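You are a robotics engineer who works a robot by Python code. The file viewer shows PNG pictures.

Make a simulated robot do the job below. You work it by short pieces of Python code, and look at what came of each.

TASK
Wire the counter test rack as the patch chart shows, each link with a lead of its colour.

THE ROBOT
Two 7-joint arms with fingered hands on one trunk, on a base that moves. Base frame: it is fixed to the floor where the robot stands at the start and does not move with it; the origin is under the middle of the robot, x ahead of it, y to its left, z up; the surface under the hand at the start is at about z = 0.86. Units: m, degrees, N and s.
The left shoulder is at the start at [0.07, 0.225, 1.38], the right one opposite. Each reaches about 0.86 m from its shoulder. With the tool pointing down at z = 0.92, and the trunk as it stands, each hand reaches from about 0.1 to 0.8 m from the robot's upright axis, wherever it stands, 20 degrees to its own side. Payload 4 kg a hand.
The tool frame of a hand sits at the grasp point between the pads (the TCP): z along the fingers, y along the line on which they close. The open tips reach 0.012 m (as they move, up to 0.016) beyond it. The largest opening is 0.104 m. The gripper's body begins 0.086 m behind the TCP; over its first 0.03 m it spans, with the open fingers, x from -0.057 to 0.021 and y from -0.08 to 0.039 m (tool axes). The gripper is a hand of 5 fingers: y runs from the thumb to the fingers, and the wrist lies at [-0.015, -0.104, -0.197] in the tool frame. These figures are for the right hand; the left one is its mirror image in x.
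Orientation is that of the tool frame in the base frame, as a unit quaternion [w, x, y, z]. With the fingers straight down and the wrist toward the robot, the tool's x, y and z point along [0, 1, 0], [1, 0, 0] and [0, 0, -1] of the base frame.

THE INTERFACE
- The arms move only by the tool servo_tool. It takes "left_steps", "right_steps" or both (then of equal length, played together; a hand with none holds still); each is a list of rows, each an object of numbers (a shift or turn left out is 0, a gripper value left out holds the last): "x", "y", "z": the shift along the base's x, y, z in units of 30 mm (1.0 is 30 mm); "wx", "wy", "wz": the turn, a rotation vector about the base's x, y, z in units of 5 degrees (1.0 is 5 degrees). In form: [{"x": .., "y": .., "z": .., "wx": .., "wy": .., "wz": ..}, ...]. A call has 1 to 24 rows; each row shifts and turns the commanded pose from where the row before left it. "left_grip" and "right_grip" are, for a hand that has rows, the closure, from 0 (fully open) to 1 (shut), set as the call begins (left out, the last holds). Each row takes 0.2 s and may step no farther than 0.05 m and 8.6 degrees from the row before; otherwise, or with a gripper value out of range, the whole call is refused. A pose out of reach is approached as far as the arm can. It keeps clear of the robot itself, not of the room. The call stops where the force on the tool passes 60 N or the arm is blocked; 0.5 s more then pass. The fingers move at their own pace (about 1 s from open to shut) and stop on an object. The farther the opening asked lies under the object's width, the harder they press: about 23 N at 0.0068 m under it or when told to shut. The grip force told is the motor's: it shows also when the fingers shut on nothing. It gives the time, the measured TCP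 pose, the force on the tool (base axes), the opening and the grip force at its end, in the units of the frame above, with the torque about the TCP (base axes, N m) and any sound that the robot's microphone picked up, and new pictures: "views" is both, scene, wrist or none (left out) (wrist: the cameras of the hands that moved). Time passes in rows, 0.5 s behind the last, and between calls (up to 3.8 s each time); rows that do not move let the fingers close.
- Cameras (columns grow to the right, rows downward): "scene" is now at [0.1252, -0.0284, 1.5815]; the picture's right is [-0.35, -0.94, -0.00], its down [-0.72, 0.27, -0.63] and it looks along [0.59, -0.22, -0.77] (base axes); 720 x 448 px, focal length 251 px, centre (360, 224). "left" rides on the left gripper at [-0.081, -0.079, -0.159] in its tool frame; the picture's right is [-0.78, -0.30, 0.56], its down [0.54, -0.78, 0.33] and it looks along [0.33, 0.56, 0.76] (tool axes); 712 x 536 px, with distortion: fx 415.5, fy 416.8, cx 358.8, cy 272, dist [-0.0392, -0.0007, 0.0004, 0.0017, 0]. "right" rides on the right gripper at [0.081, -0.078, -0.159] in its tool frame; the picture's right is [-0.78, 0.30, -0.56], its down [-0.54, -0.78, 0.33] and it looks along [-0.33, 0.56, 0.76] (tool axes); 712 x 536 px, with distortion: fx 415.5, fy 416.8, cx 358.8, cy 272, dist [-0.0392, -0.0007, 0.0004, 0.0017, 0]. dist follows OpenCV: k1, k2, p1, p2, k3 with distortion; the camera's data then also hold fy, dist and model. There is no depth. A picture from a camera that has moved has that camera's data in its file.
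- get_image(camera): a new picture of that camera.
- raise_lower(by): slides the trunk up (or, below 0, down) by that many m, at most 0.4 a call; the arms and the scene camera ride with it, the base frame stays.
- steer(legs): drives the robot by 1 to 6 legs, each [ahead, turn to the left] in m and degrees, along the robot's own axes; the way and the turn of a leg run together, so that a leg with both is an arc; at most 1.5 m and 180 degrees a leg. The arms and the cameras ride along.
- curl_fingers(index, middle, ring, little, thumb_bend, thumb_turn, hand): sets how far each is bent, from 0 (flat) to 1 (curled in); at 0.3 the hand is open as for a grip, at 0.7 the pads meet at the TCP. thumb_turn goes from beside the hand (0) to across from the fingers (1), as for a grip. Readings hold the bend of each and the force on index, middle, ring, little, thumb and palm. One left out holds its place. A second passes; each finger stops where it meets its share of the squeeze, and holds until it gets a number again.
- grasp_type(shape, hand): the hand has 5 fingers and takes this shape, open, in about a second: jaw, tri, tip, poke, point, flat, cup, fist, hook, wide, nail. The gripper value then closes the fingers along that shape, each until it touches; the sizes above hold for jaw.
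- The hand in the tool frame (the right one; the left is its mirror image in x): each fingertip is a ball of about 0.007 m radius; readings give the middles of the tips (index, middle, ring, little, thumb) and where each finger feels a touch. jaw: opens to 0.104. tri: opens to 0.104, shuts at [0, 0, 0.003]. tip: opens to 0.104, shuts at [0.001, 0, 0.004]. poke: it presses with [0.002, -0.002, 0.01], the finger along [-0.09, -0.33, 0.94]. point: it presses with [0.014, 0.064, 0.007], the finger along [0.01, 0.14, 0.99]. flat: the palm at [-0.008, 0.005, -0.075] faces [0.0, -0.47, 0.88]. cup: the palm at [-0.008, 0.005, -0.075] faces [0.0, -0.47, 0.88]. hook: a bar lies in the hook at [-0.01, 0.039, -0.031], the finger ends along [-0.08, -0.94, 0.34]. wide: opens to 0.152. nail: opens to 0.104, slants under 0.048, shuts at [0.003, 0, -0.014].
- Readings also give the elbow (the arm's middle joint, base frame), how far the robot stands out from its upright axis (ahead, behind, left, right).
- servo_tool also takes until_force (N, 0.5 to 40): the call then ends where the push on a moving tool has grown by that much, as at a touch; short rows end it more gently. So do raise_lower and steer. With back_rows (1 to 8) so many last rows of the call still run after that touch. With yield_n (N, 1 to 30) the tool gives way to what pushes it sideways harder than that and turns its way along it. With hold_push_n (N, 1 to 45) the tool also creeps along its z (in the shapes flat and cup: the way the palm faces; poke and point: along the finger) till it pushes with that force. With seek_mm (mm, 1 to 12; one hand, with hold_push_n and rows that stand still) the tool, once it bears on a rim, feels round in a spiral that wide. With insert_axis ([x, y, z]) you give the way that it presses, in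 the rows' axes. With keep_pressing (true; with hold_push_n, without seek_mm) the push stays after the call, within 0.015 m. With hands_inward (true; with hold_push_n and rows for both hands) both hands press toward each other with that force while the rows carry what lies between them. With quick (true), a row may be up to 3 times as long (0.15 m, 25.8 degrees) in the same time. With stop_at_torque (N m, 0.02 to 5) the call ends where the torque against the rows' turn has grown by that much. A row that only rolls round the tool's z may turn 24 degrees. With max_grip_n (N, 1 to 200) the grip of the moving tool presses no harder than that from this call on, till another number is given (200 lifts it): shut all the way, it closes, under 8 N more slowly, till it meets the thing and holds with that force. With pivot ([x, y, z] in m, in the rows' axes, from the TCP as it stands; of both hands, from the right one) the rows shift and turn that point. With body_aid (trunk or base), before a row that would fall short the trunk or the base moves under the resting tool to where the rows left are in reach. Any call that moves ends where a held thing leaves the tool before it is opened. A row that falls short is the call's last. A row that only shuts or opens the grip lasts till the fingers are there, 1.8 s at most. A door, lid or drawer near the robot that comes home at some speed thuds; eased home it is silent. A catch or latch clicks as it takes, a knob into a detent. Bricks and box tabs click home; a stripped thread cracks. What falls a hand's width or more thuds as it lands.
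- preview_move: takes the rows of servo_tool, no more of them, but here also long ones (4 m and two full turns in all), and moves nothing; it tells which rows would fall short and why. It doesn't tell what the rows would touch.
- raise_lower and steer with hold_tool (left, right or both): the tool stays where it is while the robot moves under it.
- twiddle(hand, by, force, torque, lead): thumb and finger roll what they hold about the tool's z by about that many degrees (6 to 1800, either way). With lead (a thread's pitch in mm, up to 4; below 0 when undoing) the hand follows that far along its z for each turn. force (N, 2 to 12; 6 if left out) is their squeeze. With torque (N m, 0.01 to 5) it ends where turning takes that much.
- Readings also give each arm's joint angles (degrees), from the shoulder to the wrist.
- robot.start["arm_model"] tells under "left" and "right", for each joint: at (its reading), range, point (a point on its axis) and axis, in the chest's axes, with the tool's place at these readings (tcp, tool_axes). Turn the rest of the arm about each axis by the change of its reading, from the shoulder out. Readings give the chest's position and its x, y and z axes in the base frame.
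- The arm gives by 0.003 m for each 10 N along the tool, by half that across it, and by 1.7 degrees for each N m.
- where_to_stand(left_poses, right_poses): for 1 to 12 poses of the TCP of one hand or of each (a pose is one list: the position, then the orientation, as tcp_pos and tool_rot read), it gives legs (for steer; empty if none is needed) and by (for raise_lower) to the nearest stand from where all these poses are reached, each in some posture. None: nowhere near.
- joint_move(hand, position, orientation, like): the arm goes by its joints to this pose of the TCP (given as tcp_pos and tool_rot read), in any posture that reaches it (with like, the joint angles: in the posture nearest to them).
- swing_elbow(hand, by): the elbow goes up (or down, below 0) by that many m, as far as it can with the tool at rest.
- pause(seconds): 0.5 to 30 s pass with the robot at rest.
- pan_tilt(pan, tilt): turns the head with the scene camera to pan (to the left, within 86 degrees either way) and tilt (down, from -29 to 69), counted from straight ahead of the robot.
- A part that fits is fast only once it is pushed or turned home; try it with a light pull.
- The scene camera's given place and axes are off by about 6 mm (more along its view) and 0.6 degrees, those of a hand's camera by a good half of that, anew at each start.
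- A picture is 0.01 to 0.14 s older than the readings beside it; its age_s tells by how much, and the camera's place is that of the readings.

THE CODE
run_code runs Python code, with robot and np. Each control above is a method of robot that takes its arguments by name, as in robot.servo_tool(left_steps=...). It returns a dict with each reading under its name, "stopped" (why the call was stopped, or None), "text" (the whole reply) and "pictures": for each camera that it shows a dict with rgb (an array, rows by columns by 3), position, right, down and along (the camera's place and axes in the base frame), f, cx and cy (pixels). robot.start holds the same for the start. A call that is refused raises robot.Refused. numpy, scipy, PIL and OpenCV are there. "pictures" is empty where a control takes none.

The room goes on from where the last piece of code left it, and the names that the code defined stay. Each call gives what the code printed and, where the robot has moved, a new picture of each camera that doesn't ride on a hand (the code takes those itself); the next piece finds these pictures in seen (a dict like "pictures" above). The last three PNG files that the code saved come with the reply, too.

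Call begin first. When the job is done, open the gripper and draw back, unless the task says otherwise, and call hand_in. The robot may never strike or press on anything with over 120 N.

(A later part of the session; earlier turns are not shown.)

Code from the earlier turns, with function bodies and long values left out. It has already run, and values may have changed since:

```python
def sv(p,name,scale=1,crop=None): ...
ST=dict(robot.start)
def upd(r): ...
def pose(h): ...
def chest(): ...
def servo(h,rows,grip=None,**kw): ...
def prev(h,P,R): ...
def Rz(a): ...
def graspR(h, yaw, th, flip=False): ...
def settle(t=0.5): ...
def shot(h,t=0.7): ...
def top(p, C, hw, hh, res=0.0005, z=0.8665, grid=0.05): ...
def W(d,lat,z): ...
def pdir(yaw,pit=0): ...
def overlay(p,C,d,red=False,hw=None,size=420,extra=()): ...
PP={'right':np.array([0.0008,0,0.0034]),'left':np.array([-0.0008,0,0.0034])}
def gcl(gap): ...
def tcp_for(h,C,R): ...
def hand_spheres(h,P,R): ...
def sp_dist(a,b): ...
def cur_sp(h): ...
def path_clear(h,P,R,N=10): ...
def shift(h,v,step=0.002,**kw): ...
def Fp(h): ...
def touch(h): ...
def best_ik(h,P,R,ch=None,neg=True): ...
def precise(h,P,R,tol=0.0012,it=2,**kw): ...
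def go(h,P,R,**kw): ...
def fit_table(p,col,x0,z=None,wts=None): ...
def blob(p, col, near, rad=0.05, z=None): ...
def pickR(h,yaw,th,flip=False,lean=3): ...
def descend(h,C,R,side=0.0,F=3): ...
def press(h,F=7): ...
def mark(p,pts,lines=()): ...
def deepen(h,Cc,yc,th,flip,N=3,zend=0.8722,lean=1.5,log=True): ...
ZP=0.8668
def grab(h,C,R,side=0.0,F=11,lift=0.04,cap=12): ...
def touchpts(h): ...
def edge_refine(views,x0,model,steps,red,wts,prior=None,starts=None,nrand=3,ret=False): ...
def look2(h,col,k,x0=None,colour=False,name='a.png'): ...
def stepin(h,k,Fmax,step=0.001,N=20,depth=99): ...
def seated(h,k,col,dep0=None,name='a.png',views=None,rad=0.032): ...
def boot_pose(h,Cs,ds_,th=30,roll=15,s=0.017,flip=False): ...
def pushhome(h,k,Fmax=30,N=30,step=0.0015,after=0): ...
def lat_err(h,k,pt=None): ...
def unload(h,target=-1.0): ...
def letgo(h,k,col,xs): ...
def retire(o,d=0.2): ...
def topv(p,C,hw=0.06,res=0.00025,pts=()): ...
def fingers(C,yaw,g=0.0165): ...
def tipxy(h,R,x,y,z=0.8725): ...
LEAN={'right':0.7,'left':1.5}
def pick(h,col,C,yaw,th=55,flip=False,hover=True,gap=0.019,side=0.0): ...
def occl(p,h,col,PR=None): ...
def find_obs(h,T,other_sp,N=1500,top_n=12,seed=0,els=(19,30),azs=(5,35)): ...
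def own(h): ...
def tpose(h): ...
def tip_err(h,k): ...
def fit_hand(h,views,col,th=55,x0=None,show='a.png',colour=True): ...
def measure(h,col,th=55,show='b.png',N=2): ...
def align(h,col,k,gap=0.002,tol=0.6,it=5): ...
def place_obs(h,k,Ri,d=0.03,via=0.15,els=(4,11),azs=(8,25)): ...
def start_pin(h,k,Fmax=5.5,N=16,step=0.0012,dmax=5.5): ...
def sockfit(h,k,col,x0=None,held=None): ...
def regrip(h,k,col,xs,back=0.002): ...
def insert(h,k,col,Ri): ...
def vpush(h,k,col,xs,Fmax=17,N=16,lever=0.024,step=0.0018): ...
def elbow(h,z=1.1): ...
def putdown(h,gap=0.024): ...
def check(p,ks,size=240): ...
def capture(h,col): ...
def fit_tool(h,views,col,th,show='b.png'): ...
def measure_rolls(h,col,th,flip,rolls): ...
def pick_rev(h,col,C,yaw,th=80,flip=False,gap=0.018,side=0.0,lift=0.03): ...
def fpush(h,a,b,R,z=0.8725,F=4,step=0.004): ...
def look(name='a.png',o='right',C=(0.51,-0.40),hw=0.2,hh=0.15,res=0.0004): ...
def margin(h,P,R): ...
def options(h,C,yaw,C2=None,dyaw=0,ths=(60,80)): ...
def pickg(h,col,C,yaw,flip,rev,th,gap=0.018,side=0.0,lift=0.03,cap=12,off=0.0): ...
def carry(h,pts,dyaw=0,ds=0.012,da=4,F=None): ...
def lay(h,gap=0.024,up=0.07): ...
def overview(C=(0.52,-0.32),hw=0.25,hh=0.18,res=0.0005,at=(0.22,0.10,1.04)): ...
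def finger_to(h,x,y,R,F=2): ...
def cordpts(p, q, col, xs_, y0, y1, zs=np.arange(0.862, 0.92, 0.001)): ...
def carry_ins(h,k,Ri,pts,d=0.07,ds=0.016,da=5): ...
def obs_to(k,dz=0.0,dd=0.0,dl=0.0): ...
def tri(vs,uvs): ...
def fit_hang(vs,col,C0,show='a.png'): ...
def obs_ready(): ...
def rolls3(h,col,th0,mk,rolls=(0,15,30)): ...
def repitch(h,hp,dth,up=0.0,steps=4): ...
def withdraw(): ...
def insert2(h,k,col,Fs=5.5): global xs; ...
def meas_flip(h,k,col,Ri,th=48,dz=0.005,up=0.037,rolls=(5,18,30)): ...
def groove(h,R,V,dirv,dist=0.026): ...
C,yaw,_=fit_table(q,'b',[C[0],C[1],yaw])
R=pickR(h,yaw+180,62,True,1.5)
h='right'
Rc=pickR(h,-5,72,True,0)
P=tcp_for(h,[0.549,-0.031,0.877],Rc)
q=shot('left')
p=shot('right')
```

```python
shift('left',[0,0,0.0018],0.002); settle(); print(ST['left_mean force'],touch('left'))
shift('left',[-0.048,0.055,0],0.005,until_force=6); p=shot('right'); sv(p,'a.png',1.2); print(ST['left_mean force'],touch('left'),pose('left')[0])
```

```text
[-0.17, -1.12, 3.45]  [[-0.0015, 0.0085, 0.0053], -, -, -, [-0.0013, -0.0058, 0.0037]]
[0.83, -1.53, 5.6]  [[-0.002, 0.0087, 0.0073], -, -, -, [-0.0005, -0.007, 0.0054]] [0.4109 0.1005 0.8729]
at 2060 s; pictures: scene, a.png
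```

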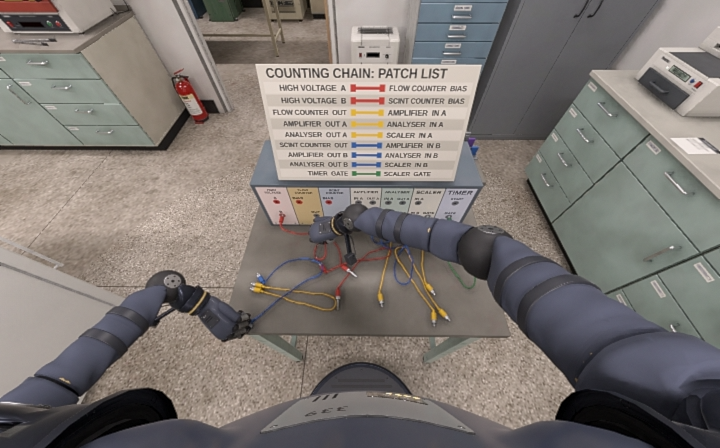

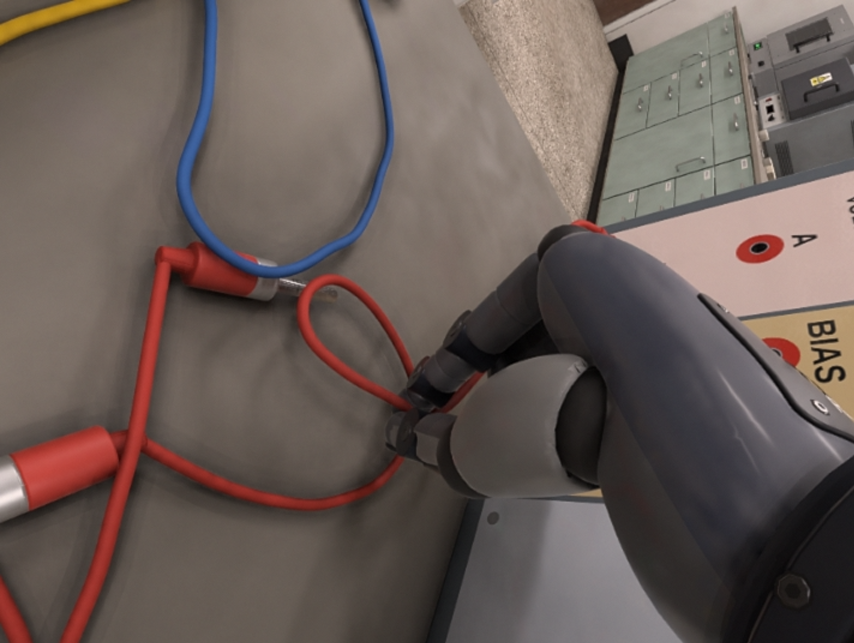

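```python
h='left'; press(h,10); servo(h,[{}]*3,grip=1.0,max_grip_n=5); shift(h,[0,0,0.016],0.004); servo(h,[{}]*2,grip=1.0,max_grip_n=12); print(touch(h))
carry(h,[[0.405,0.03,0.887],[0.395,-0.04,0.887],[0.39,-0.10,0.885]],125,ds=0.012,da=6); lay(h,0.022)
R=graspR('left',0,72,True); go(h,[0.50,0.06,1.02],R,quiet=True); q=look(o='left',C=(0.51,-0.03),hw=0.2,hh=0.15,res=0.0005)
```

```text
press [0.58, 0.1, 9.6] [0.4107 0.1001 0.8727]  [[-0.0019, 0.0098, 0.008], -, -, -, [-0.0009, -0.0072, 0.0055]]
 [[-0.0023, 0.007, 0.0054], -, -, -, [-0.0025, -0.0062, 0.0053]]
carried [ 0.389 -0.102  0.889] [-0.1, -0.9, -0.2]  [[-0.0007, 0.0072, 0.0045], -, -, -, [-0.0015, -0.0064, 0.0053]]
STOP: stopped in row 6 (left hand): the force on the tool changed by as much as was asked; the commanded pose now lies on the row's line, as far along as the tool got
at 2081 s; pictures: scene, a.png
```

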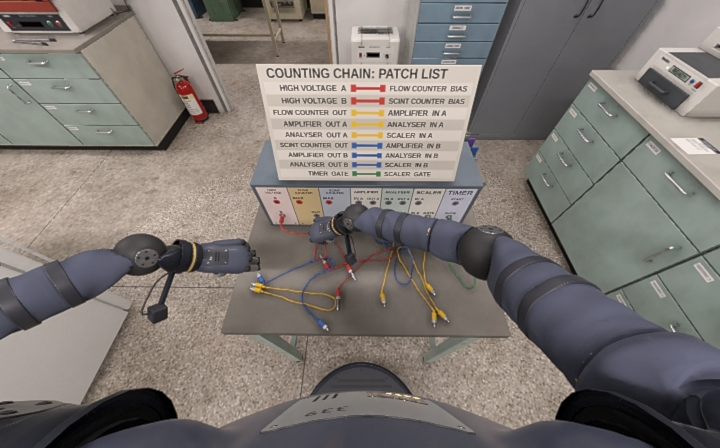

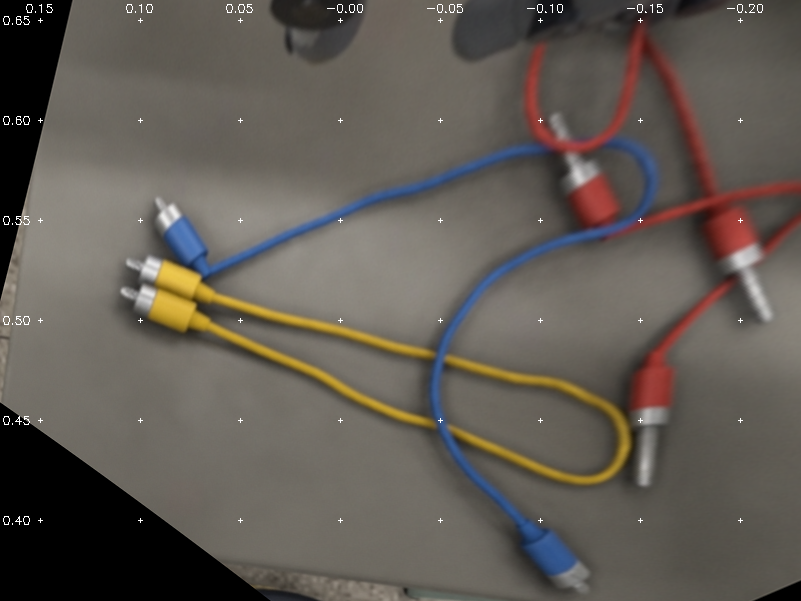

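```python
def groove(h,R,V,dirv,dist=0.026,fi=0):
    tip=np.array(ST[h+'_fingertips'][fi]); P=np.r_[V,0.8668]-R@tip
    precise(h,P+[0,0,0.024],R,tol=0.001); shift(h,[0,0,-0.018],0.0015,until_force=1.5); settle(); print(pose(h)[0]+R@tip,ST[h+'_mean force'],touch(h))
    d=np.r_[dirv,0]; shift(h,d*0.010+[0,0,-0.004],0.0015,until_force=6); settle(); print(ST[h+'_mean force'],touch(h))
    shift(h,d*(dist-0.010)+[0,0,-0.002],0.002,until_force=6); settle(); print(pose(h)[0]+R@PP[h],ST[h+'_mean force'])
    shift(h,-d*0.002+[0,0,0.03],0.005)
R=pickR(h,45,65,True,1.5); P=tcp_for(h,[0.54,0.077,ZP],R); print(path_clear(h,P+[0,0,0.055],R))
go(h,P+[0,0,0.055],R,grip=gcl(0.018),max_grip_n=200,quiet=True); q=shot(h); sv(topv(q,[0.53,0.075],0.05,0.0002),'a.png')
```

```text
(np.float64(0.046), np.float64(0.116))
at 2085 s; pictures: scene, a.png
```

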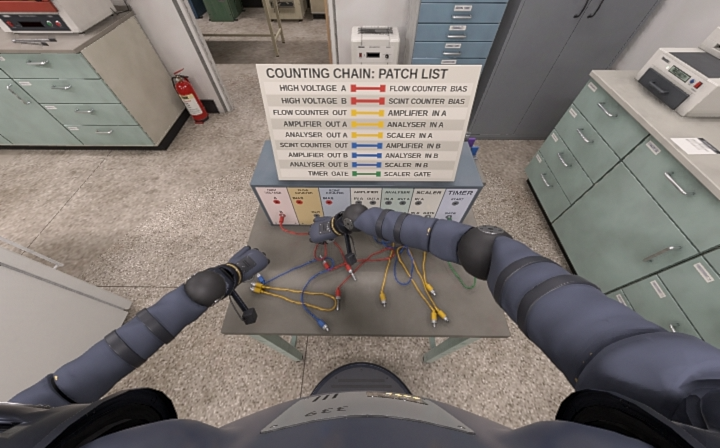

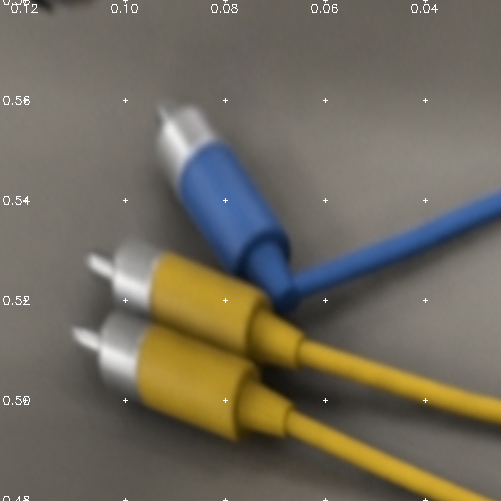

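```python
groove(h,R,[0.534,0.088],pdir(-40)[:2],0.022,fi=4)
q=shot(h); C=blob(q,'b',[0.55,0.065],0.03); C,yaw,_=fit_table(q,'b',[C[0],C[1],30]); print(C,yaw); sv(np.hstack([topv(q,[0.54,0.07],0.05,0.00025),overlay(q,C,pdir(yaw),size=400)]),'a.png')
```

```text
STOP: stopped in row 12 (left hand): the force on the tool changed by as much as was asked; the commanded pose now lies on the row's line, as far along as the tool got
[0.5332 0.0879 0.8747] [-0.02, 0.11, 0.62]  [-, -, -, -, [-0.0029, -0.0119, 0.0059]]
[-0.15, 0.16, 0.2] None
[0.5612 0.0619 0.87  ] [-0.19, 0.15, 1.11]
[0.5463 0.0606 0.8668] 11.542503570416422
Traceback (most recent call last):
  File "code226", line 2, in <module>
    q=shot(h); C=blob(q,'b',[0.55,0.065],0.03); C,yaw,_=fit_table(q,'b',[C[0],C[1],30]); print(C,yaw); sv(np.hstack([topv(q,[0.54,0.07],0.05,0.00025),overlay(q,C,pdir(yaw),size=400)]),'a.png')
                                                                                                          ~~~~~~~~~^^^^^^^^^^^^^^^^^^^^^^^^^^^^^^^^^^^^^^^^^^^^^^^^^^^^^^^^^^^^^^^^^^^^
ValueError: all the input array dimensions except for the concatenation axis must match exactly, but along dimension 0, the array at index 0 has size 401 and the array at index 1 has size 400
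at 2097 s; pictures: scene
```

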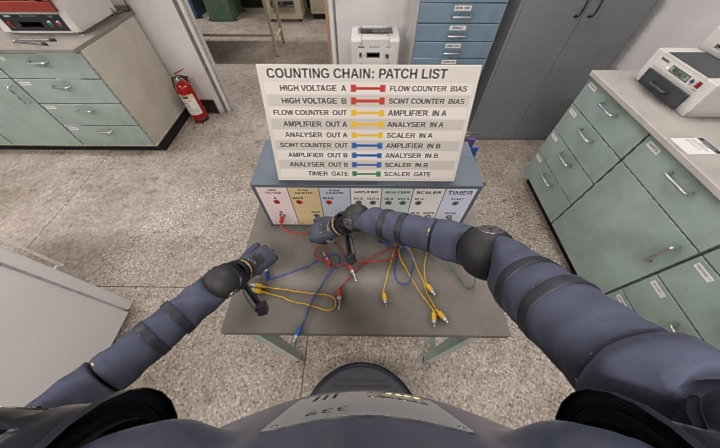

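```python
Cf,yf=C.copy(),yaw
go(h,[0.47,0.07,1.0],graspR('left',-10,72,True),quiet=True); q=look(o='left',C=(0.47,-0.03),hw=0.2,hh=0.16,res=0.0005); sv(q,'b.png',1.2)
```

```text
at 2101 s; pictures: scene, a.png, b.png
```

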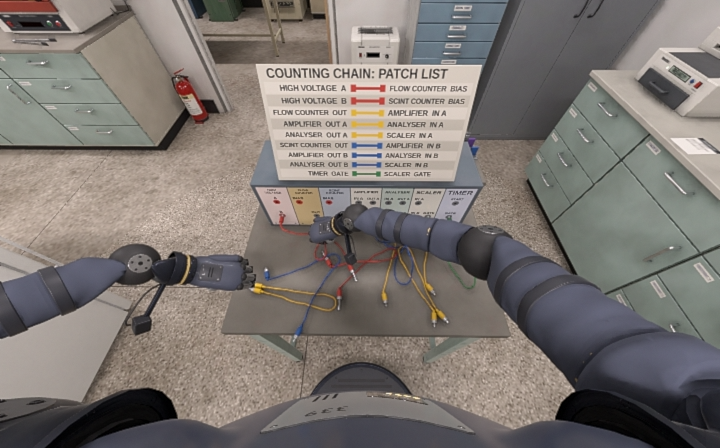

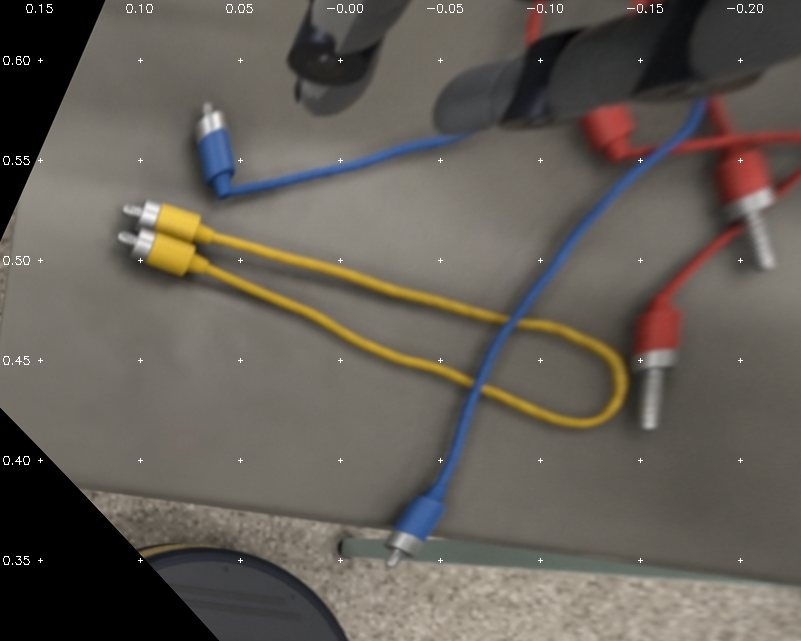

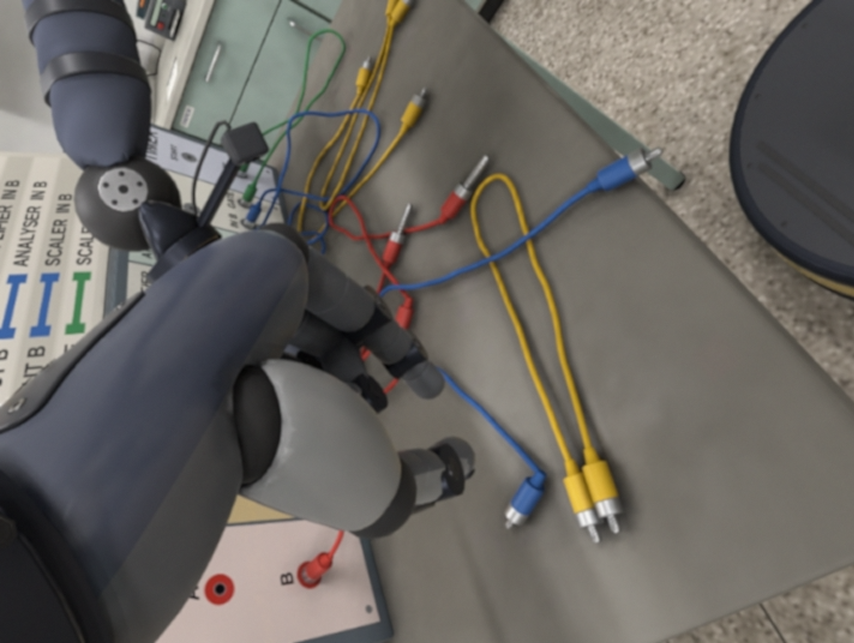

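```python
go('left',[0.47,0.22,1.02],graspR('left',-20,72,True),quiet=True)
h='right'; go(h,[0.625,-0.11,0.935],Rc,ds=0.008,quiet=True,until_force=3)
go(h,[0.61,-0.03,0.94],Rz(25)@Rc,ds=0.01,quiet=True,until_force=3); p=shot(h); sv(p,'a.png',1.2); print(ST['right_mean force'],ST['right_joint angles'])
```

```text
[-0.15, -0.22, -0.17] [56.6, -11.9, -84.5, 40.7, 94.1, -46.0, -86.4]
at 2110 s; pictures: scene, a.png
```

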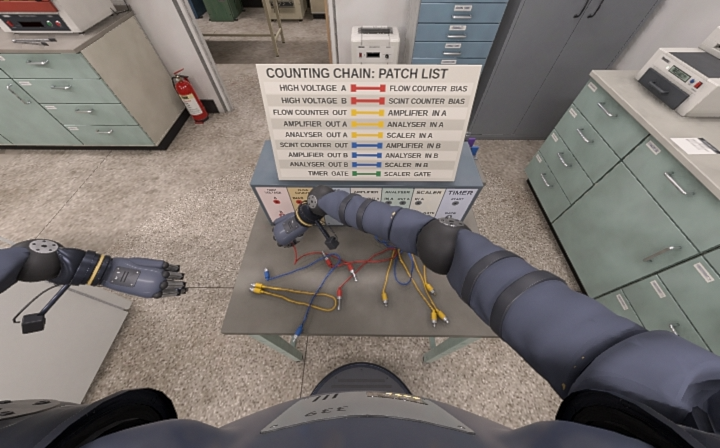

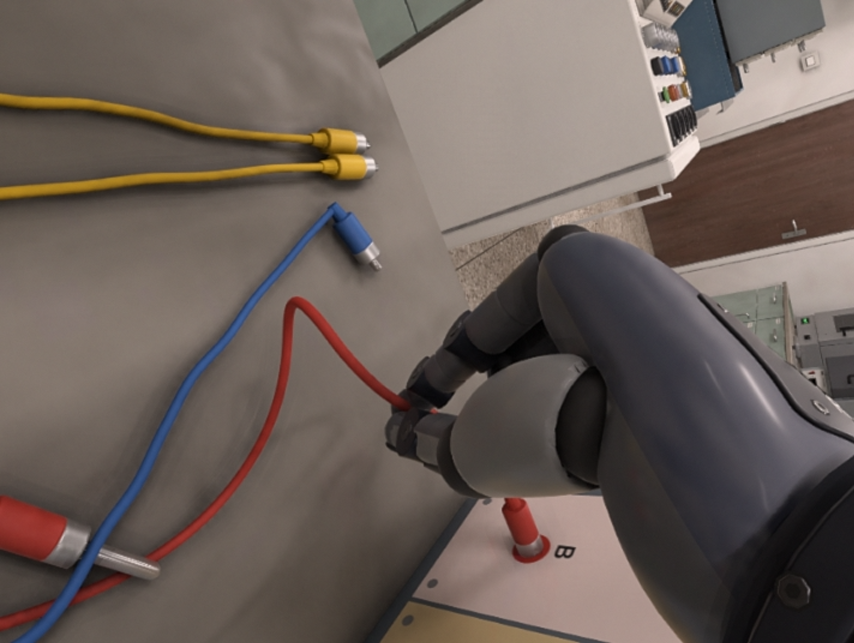

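```python
R=pose(h)[1]; go(h,[0.625,-0.025,0.90],Rz(-10)@R,ds=0.008,quiet=True); servo(h,[{}]*6,grip=gcl(0.03),max_grip_n=200); shift(h,[-0.01,-0.005,0.07],0.01)
go(h,W(0.22,-0.13,1.05),graspR('right',-20,72,True),quiet=True); print(ST['right_joint angles'])
go('left',[0.47,0.10,1.02],graspR('left',0,72,True),quiet=True); q=shot('left')
p=look(C=(0.51,-0.06),hw=0.22,hh=0.17,res=0.0005)
print(cordpts(p,q,'b',np.arange(0.40,0.54,0.015),-0.16,-0.03))
```

```text
Traceback (most recent call last):
  File "code229", line 1, in <module>
    R=pose(h)[1]; go(h,[0.625,-0.025,0.90],Rz(-10)@R,ds=0.008,quiet=True); servo(h,[{}]*6,grip=gcl(0.03),max_grip_n=200); shift(h,[-0.01,-0.005,0.07],0.01)
                  ~~^^^^^^^^^^^^^^^^^^^^^^^^^^^^^^^^^^^^^^^^^^^^^^^^^^^^^
  File "code45", line 3, in go
    if 'every row is in reach' not in t: raise RuntimeError('NOT IN REACH '+t.split('\n')[0])
                                         ^^^^^^^^^^^^^^^^^^^^^^^^^^^^^^^^^^^^^^^^^^^^^^^^^^^^
RuntimeError: NOT IN REACH right hand would fall short: row 7, 8 (row 7: the arm would meet the robot's body; short by 0.003 m and 1.0 degrees; the last pose is in reach with the trunk moved by -0.1 m; with body_aid the robot looks for a place from which the rows are in reach)
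at 2110 s; pictures: scene
```

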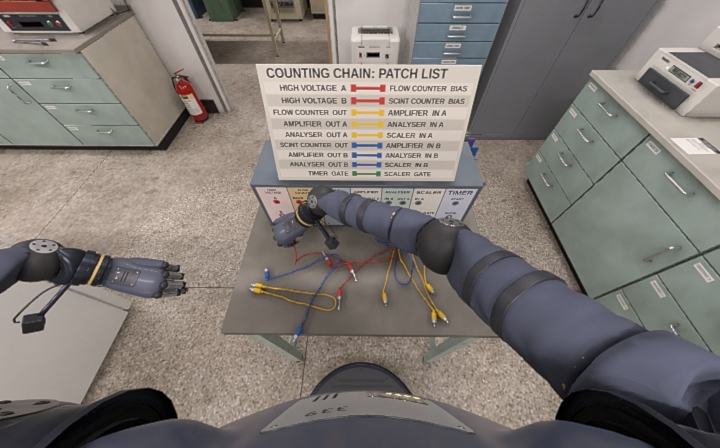

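```python
R=pose(h)[1]; go(h,[0.612,-0.035,0.925],Rz(-8)@R,ds=0.008,quiet=True); servo(h,[{}]*6,grip=gcl(0.03),max_grip_n=200); shift(h,[-0.015,-0.005,0.06],0.01)
go(h,W(0.20,-0.13,1.12),graspR('right',-20,72,True),quiet=True); go('left',[0.50,0.14,1.10],graspR('left',-10,72,True),quiet=True)
upd(robot.raise_lower(by=-0.08)); print(chest()[0],pose('right')[0],pose('left')[0],ST['right_joint angles'],ST['left_joint angles'])
q=shot('left'); p=look(C=(0.51,-0.06),hw=0.22,hh=0.17,res=0.0005)
print(cordpts(p,q,'b',np.arange(0.40,0.54,0.015),-0.16,-0.03))
```

```text
[ 0.0775 -0.1745  1.3241] [ 0.5047 -0.1785  1.0409] [0.4986 0.1393 1.0198] [68.7, 25.9, -86.3, 120.4, 44.2, -63.3, 15.2] [14.3, 97.8, -41.6, 114.5, 131.2, -42.6, -106.2]
[[ 0.4    -0.0525  0.869   0.9686]
 [ 0.415  -0.0585  0.868   0.9676]
 [ 0.43   -0.064   0.867   0.9635]
 [ 0.445  -0.0705  0.867   0.949 ]
 [ 0.46   -0.078   0.867   0.9308]
 [ 0.475  -0.0885  0.868   0.9309]
 [ 0.49   -0.1     0.868   0.9345]
 [ 0.505  -0.11    0.868   0.8895]
 [ 0.52   -0.121   0.87    0.9301]
 [ 0.535  -0.1345  0.872   0.9442]]
at 2121 s; pictures: scene, a.png
```

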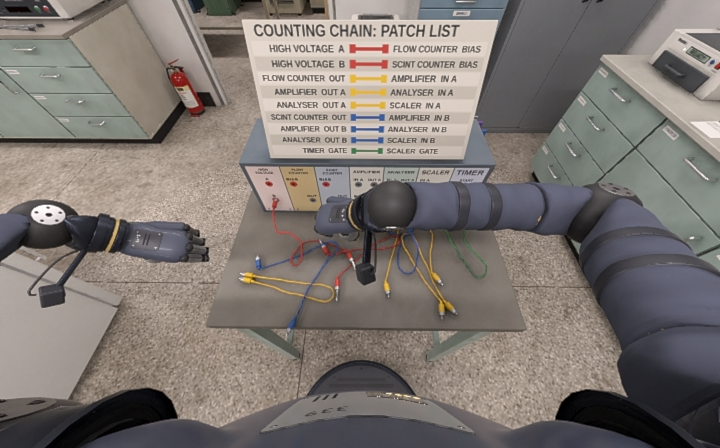

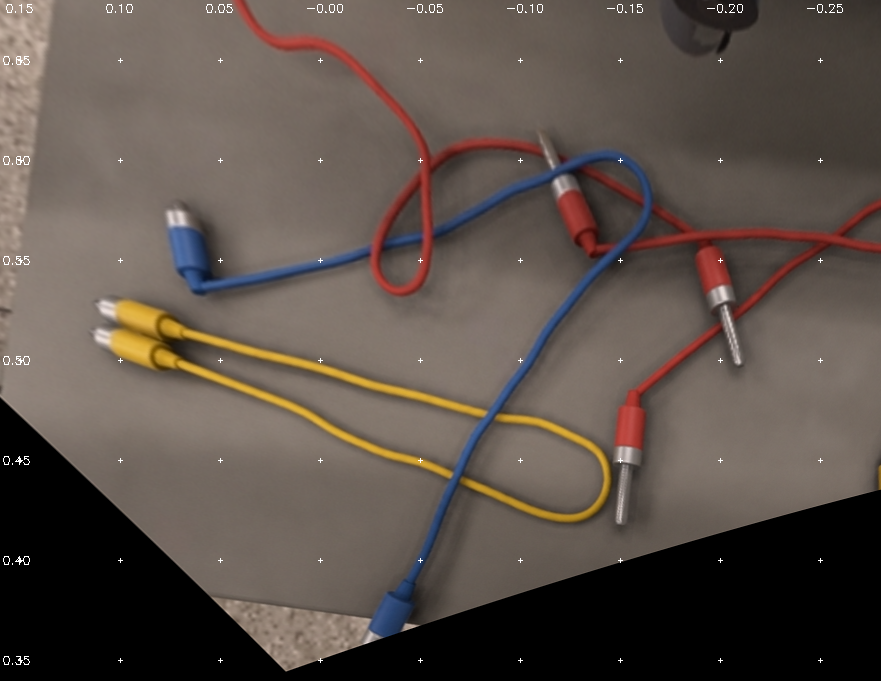

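```python
C=np.array([0.373,-0.034,ZP]); yaw=150
options('right',C,yaw,[0.425,0.02],-90); options('left',C,yaw,[0.425,0.02],-90)
print([ (a,round(margin('right',np.array([0.425,0.02,0.872]),pickR('right',a,50,True,0.5)))) for a in (20,40,60,80)])
```

```text
right (False, 0, 60, 32, 11, np.float64(0.026), np.float64(0.026), 'ok')
left (False, 0, 60, 22, 3, np.float64(0.026), np.float64(0.026), 'ok')
left (False, 0, 80, 31, 3, np.float64(0.043), np.float64(0.043), 'ok')
left (False, 180, 60, 14, 30, np.float64(0.026), np.float64(0.026), 'jm')
left (False, 180, 80, 10, 18, np.float64(0.043), np.float64(0.043), 'jm')
left (True, 0, 60, 3, 12, np.float64(0.047), np.float64(0.047), 'jm')
left (True, 0, 80, 3, 11, np.float64(0.051), np.float64(0.051), 'jm')
left (True, 180, 80, 21, 12, np.float64(0.051), np.float64(0.051), 'ok')
[(20, 25), (40, 26), (60, 23), (80, 15)]
at 2121 s; pictures: scene
```

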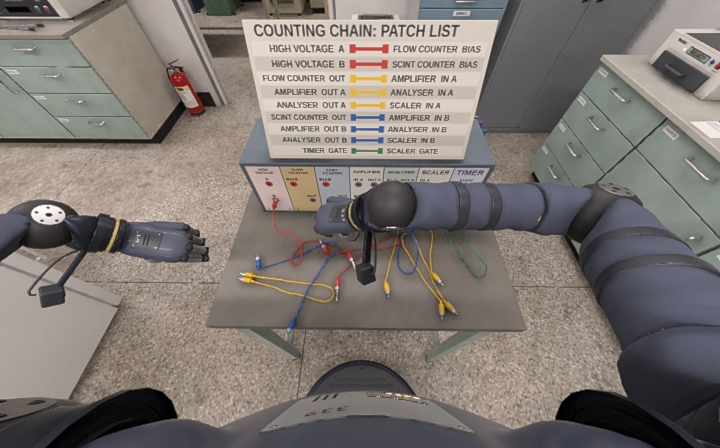

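```python
import inspect
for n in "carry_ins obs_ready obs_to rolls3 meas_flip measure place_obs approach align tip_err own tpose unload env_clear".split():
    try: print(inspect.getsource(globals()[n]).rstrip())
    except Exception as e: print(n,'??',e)
p=look('a.png','left',C=(0.50,-0.03),hw=0.22,hh=0.17,res=0.0005)
sv(p['rgb'],'b.png')
```

```text
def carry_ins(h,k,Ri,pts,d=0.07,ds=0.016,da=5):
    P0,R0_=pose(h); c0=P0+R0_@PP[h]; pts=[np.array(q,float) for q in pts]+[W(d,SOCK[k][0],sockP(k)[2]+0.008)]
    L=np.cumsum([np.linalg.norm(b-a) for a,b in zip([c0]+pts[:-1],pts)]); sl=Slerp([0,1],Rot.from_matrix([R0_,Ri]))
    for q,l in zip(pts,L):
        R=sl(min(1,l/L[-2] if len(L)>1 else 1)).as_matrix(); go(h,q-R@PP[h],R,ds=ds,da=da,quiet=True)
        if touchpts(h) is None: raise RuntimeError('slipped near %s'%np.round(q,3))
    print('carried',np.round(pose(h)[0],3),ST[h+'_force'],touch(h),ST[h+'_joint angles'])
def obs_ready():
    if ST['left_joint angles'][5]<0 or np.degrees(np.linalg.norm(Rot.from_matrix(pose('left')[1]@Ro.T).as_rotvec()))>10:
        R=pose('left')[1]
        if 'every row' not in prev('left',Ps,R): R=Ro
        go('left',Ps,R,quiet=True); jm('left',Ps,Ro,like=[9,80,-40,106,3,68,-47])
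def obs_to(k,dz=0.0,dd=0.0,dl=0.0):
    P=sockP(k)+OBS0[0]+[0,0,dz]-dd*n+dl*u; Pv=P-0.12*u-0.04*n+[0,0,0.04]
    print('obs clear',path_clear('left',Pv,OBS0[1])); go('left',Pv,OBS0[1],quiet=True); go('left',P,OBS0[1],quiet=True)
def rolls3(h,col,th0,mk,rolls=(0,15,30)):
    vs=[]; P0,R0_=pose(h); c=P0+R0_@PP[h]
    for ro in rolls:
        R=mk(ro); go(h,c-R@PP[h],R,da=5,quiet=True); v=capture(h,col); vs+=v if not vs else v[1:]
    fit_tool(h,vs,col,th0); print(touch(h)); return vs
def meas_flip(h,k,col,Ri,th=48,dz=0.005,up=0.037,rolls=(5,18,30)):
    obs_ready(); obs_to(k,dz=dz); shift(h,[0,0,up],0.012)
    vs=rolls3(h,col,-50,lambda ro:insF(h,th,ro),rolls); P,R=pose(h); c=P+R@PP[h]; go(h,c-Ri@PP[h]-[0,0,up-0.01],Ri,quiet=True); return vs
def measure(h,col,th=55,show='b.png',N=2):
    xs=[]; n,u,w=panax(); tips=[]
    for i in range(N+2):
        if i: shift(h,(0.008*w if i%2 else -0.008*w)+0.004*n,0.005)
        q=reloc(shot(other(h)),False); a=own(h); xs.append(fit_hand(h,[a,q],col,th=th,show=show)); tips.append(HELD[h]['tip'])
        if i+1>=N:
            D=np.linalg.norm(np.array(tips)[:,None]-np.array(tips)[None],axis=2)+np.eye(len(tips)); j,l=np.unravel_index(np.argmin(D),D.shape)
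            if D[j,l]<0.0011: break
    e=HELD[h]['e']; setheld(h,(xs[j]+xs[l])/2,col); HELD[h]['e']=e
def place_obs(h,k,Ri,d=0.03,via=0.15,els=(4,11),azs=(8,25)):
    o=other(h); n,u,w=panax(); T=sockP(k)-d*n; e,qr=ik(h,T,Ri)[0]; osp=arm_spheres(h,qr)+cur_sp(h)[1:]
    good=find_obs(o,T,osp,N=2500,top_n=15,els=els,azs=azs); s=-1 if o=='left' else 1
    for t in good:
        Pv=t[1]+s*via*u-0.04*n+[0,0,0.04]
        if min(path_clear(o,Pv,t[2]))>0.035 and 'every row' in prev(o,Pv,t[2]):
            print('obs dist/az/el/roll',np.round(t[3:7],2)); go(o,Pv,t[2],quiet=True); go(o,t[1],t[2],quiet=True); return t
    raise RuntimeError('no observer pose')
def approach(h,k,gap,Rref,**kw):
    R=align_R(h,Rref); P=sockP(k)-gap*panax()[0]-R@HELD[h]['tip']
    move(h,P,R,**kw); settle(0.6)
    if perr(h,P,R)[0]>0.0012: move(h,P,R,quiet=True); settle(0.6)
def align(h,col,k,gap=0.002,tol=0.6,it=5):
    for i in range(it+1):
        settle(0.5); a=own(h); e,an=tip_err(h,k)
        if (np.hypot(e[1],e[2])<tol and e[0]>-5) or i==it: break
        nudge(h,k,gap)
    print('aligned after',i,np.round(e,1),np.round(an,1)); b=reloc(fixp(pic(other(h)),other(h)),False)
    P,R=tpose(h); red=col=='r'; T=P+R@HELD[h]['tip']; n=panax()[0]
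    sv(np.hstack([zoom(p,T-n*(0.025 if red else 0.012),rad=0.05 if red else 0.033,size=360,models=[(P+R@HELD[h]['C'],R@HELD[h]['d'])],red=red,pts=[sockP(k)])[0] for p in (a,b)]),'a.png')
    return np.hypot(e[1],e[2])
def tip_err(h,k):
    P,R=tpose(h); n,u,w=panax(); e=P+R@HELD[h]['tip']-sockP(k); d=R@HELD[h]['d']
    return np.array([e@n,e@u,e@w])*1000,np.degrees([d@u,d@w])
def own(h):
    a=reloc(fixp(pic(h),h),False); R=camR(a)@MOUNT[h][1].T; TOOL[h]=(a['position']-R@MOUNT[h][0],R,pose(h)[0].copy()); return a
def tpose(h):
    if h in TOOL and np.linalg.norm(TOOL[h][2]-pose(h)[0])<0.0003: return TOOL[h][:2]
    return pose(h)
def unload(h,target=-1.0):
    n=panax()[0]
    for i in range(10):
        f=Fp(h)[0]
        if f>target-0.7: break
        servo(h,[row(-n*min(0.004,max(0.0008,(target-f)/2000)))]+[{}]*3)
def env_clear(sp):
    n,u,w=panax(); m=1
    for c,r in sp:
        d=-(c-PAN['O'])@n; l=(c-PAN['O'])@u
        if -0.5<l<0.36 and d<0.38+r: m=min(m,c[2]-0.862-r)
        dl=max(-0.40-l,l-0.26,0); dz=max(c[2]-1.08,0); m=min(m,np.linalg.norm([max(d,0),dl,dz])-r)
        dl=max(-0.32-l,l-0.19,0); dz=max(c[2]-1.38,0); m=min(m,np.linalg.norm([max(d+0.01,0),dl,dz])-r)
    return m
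at 2121 s; pictures: scene, a.png, b.png
```

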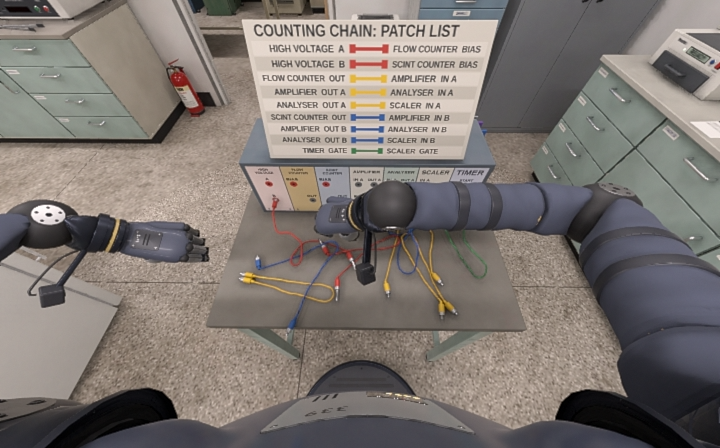

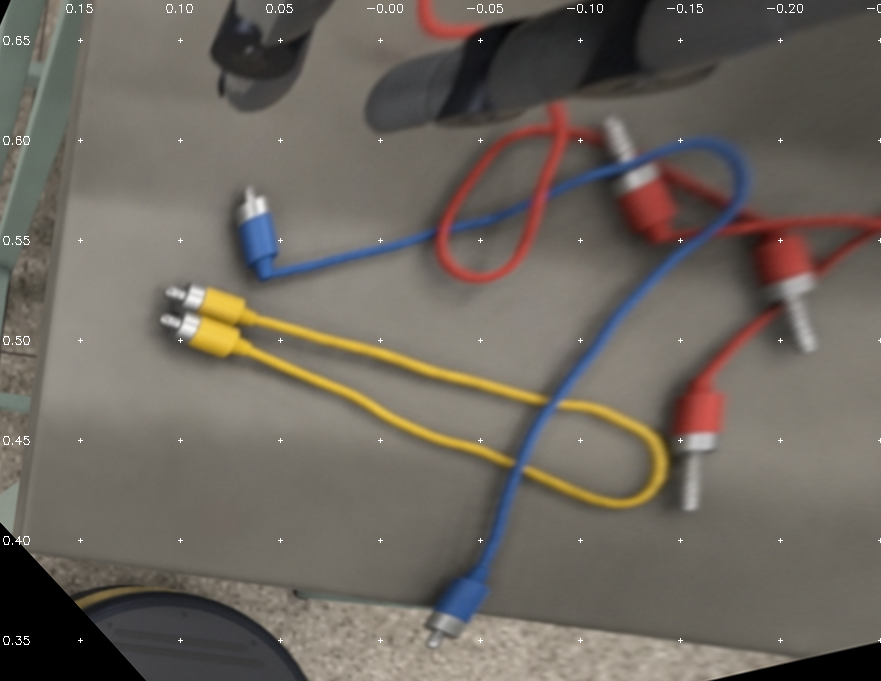

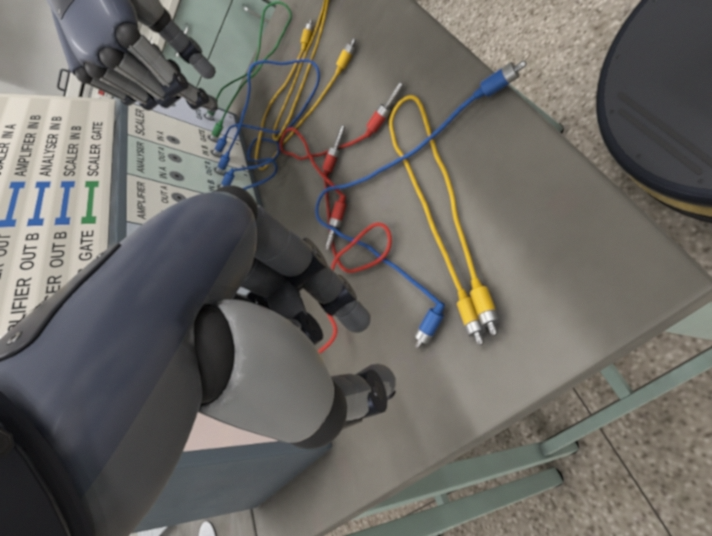

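```python
h='right'
C,yaw,_=fit_table(p,'b',[0.373,-0.034,150]); print(C,yaw)
go('left',[0.50,0.27,1.06],pose('left')[1],quiet=True)
options(h,C,yaw,np.array([0.425,0.02]),-90)
R=pickR(h,yaw,62,False,LEAN[h]); P=tcp_for(h,C,R); Ph=P+[0,0,0.06]-0.035*pdir(yaw)
print(path_clear(h,Ph,R), prev(h,Ph,R)[:200]); print(ST['right_joint angles'], best_ik(h,Ph,R))
```

```text
[ 0.3688 -0.0379  0.8668] 144.8173939597364
right (False, 0, 60, 35, 9, np.float64(0.026), np.float64(0.026), 'ok')
(np.float64(0.05), np.float64(0.281)) every row is in reach
right fingertips at the last pose, as now bent (base frame): [[0.41, -0.041, 0.926], [0.421, -0.08, 0.968], [0.434, -0.093, 0.967], [0.444, -0.102, 0.968], [0.384, -0.078, 0.928]
[68.6, 25.8, -86.3, 120.3, 44.1, -63.2, 15.2] (np.float64(36.38148470942326), array([ 35.3649,  13.3815, -72.7251, 102.5075,  53.3351, -57.0698,  20.245 ]))
at 2123 s; pictures: scene
```

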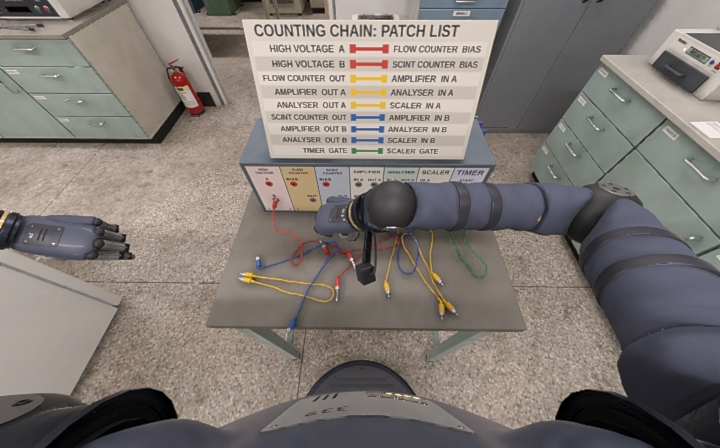

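```python
go(h,Ph,R,grip=gcl(0.018),max_grip_n=200,quiet=True); p=shot(h)
C,yaw,_=fit_table(p,'b',[C[0],C[1],yaw]); print(C,yaw, ST['right_joint angles'])
d=pdir(yaw); s=np.array([-d[1],d[0],0]); off=-0.006
sv(np.hstack([topv(p,C,0.05,0.00025,[C+off*d+0.016*s,C+off*d-0.016*s]), top(p,C,0.05,0.05,0.00025,0.860,0.02)]),'a.png'); sv(p['rgb'],'b.png')
```

```text
[ 0.3717 -0.0383  0.8668] 150.87222896812474 [45.8, 15.3, -83.9, 102.7, 56.4, -48.9, 28.6]
at 2126 s; pictures: scene, a.png, b.png
```

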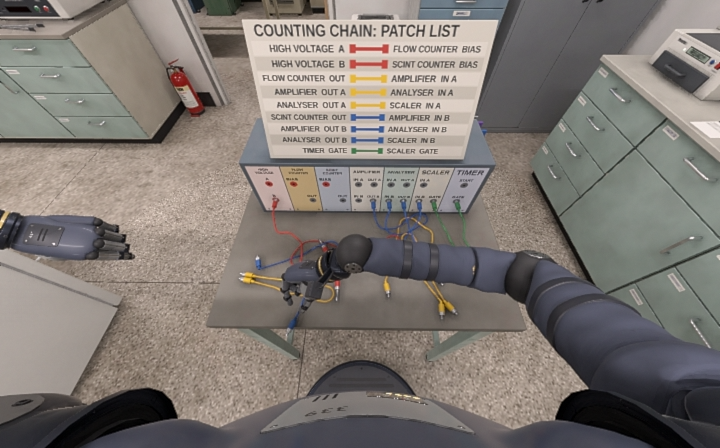

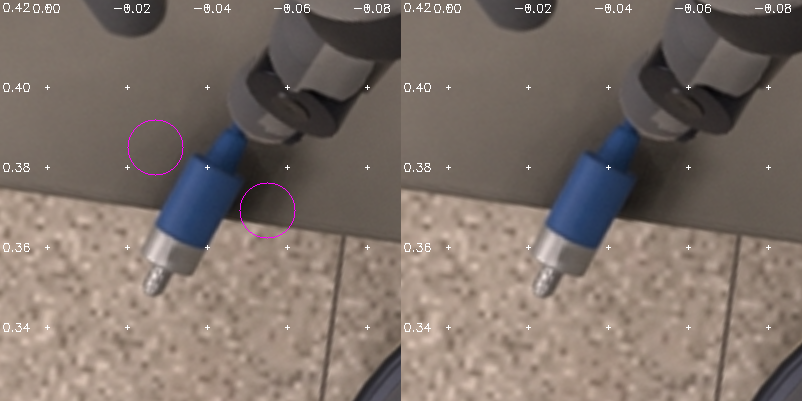

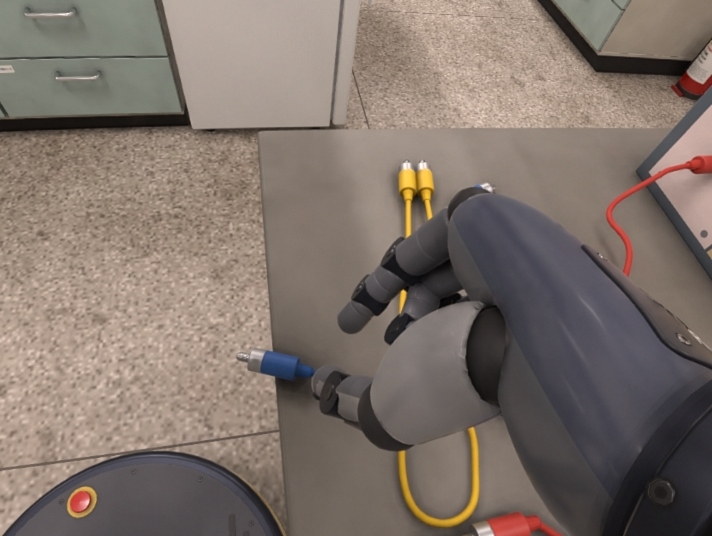

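```python
R=pickR(h,yaw,62,False,LEAN[h]); ok=grab(h,C-0.0062*pdir(yaw),R,0.0,F=9,lift=0.022,cap=12)
if ok and touchpts(h) is not None:
    carry(h,[[0.395,-0.03,0.889],[0.412,0.0,0.885],[0.425,0.015,0.882]],dyaw=-92); lay(h)
p=shot(h); sv(top(p,(0.47,-0.03),0.18,0.14,0.0005,0.865,0.05),'a.png'); print(ST['right_joint angles'])
```

```text
STOP: stopped in row 6 (right hand): the force on the tool changed by as much as was asked; the commanded pose now lies on the row's line, as far along as the tool got
down: off [0.6 2.1 1.7] [-0.09, 0.06, 1.27]  [-, -, -, -, [-0.0052, -0.0192, 0.0106]]
press [0.7, -1.74, 9.48] [ 0.38   -0.0399  0.8712]  [-, -, -, -, [-0.0047, -0.0194, 0.0111]]
closed 0.0053 4.5  [[-0.0006, 0.0071, 0.0071], -, -, -, [-0.0006, -0.0114, 0.0081]]
right P [ 0.3775 -0.0405  0.8895] gap 0.0067 grip 5.4 F [-0.02, 0.1, -0.27] T [0.0, -0.01, -0.03] ff [5.6, 0.0, 0.1, 0.0, 5.7, 0.0] tips [0.0009, 0.011, 0.0034] [0.0007, -0.0128, 0.0029] ['right_touch: [[-0.0003, 0.0057, 0.005], -, -, -, [0.0013, -0.007, 0.0047]]']
Traceback (most recent call last):
  File "code238", line 4, in <module>
    carry(h,[[0.395,-0.03,0.889],[0.412,0.0,0.885],[0.425,0.015,0.882]],dyaw=-92); lay(h)
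    ~~~~~^^^^^^^^^^^^^^^^^^^^^^^^^^^^^^^^^^^^^^^^^^^^^^^^^^^^^^^^^^^^^^^^^^^^^^^^
  File "code135", line 27, in carry
    R=Rz(dyaw*l/L[-1])@R0_; go(h,q-R@PP[h],R,ds=ds,da=da,quiet=True)
                            ~~^^^^^^^^^^^^^^^^^^^^^^^^^^^^^^^^^^^^^^
  File "code45", line 3, in go
    if 'every row is in reach' not in t: raise RuntimeError('NOT IN REACH '+t.split('\n')[0])
                                         ^^^^^^^^^^^^^^^^^^^^^^^^^^^^^^^^^^^^^^^^^^^^^^^^^^^^
RuntimeError: NOT IN REACH right hand would fall short: row 7, 8 (row 7: the arm would meet the robot's body; short by 0.003 m and 3.0 degrees; no clear posture reaches the last pose from here; it does with the base -0.1 m ahead and 0.0 to the left; it does with the tool turned by [7.0, 11.0, 7.0] degrees about the base axes; with body_aid the robot looks for a place from which the rows are in reach)
at 2144 s; pictures: scene
```

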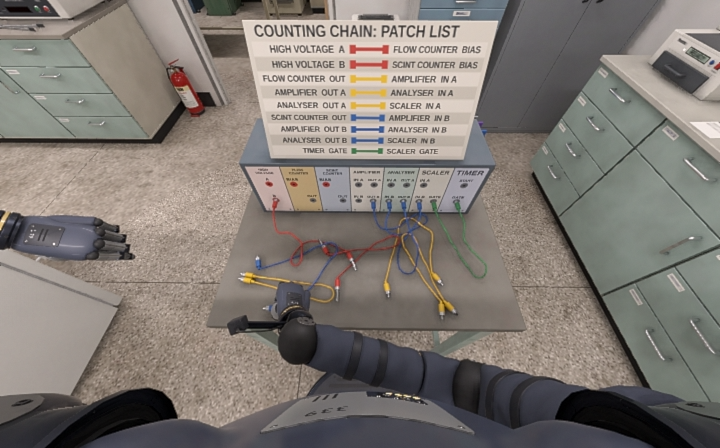

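```python
P,R=pose(h); print(P,touch(h),ST['right_joint angles'])
done=False
for dy in (-20,-14,-8,0):
    R2=Rz(dy)@R; q=np.array([0.425,-0.002,0.881])
    if 'every row' in prev(h,q-R2@PP[h]-[0,0,0.008],R2):
        print(dy); carry(h,[q],dyaw=dy); done=True; break
putdown(h); shift(h,[0,0,0.05],0.01)
p=shot(h); sv(top(p,(0.47,-0.03),0.18,0.14,0.0005,0.865,0.05),'a.png'); print(ST['right_joint angles'])
```

```text
[ 0.414  -0.0013  0.8879]  [[-0.0005, 0.0064, 0.0047], -, -, -, [-0.0003, -0.0069, 0.0048]] [11.3, -2.4, -75.5, 98.4, -21.5, -71.4, 88.9]
-20
carried [ 0.423 -0.004  0.883] [0.1, 0.5, -0.5]  [[0.0001, 0.0062, 0.0053], -, -, -, [0.0009, -0.0063, 0.005]]
[28.2, -8.1, -90.8, 97.0, -15.7, -95.9, 119.5]
at 2151 s; pictures: scene, a.png
```

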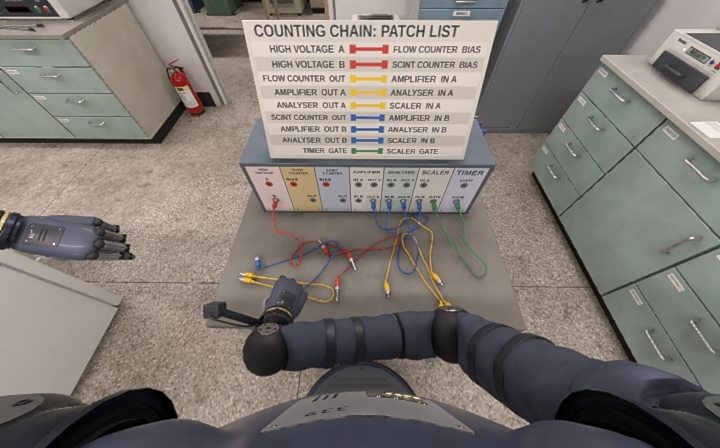

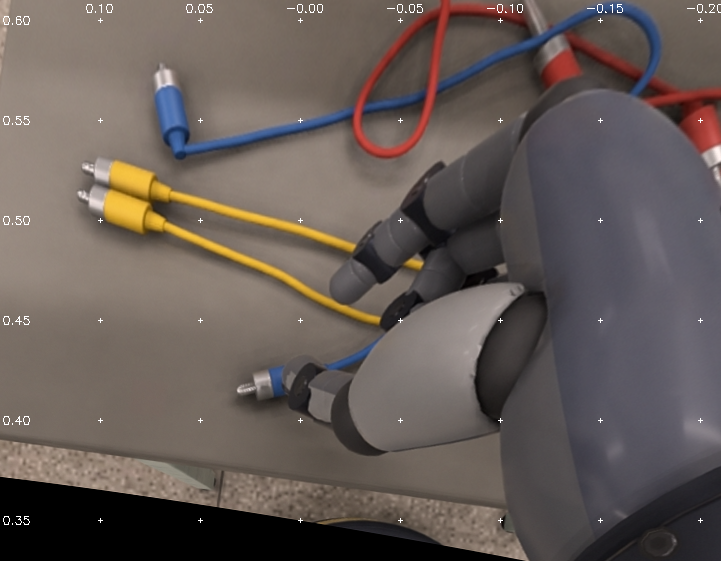

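```python
P,R=pose(h); R2=Rz(50)@R
go(h,[0.44,-0.08,1.02],R2,quiet=True); print(ST['right_joint angles'])
go(h,[0.45,-0.12,1.05],graspR(h,150,70,False),quiet=True); print(ST['right_joint angles'])
p=look('a.png','right',C=(0.47,-0.03),hw=0.18,hh=0.14,res=0.0005)
C,yaw,_=fit_table(p,'b',[0.42,0.008,100]); print(C,yaw)
options(h,C,yaw,ths=(50,60,80))
for y_ in (70,80,90,100):
    for th in (50,65,80):
        R=pickR(h,y_,th,True,LEAN[h]); print(y_,th,best_ik(h,tcp_for(h,C,R),R))
```

```text
[52.9, 18.3, -82.9, 119.8, 30.9, -64.5, 78.1]
[70.6, 23.0, -86.1, 111.4, 75.4, -51.8, 26.0]
[0.4225 0.0046 0.8668] 103.23577937861661
right (False, 0, 50, 31, 99, np.float64(0.014), 1, 'ok')
right (False, 0, 60, 28, 99, np.float64(0.026), 1, 'ok')
right (False, 0, 80, 18, 99, np.float64(0.043), 1, 'ok')
right (True, 0, 50, 5, 99, np.float64(0.041), 1, 'ok')
right (True, 0, 60, 3, 99, np.float64(0.047), 1, 'ok')
right (True, 180, 80, 6, 99, np.float64(0.051), 1, 'jm')
70 50 (np.float64(22.42075473019694), array([  37.969 ,   -0.5792,  -75.7565,   74.1652,   84.7977,  -62.1532, -125.8266]))
70 65 (np.float64(14.771723088387478), array([  41.6748,   -8.2283,  -75.8247,   67.0643,   79.6828,  -72.9864, -113.0495]))
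70 80 (np.float64(5.187525760719183), array([  47.358 ,  -17.8125,  -79.4554,   53.3335,   81.5702,  -81.2146, -105.869 ]))
80 50 (np.float64(19.15469047812995), array([  43.4231,   -3.8453,  -79.8675,   66.4328,   94.2492,  -67.2774, -136.602 ]))
80 65 (np.float64(11.039807941482241), array([  44.3308,  -11.9602,  -76.754 ,   59.807 ,   83.7173,  -78.7939, -123.6442]))
80 80 (None, None)
90 50 (np.float64(14.156091951462614), array([  45.2979,   -8.8439,  -79.0922,   57.365 ,   96.4503,  -76.4225, -146.8321]))
90 65 (np.float64(6.827789662049053), array([  48.3845,  -16.1722,  -80.7179,   51.5533,   89.4308,  -83.0675, -134.1709]))
90 80 (None, None)
100 50 (np.float64(8.091841836561919), array([  47.8462,  -14.9082,  -79.731 ,   46.4447,   97.9461,  -84.7049, -157.3946]))
100 65 (None, None)
100 80 (None, None)
at 2156 s; pictures: scene, a.png
```

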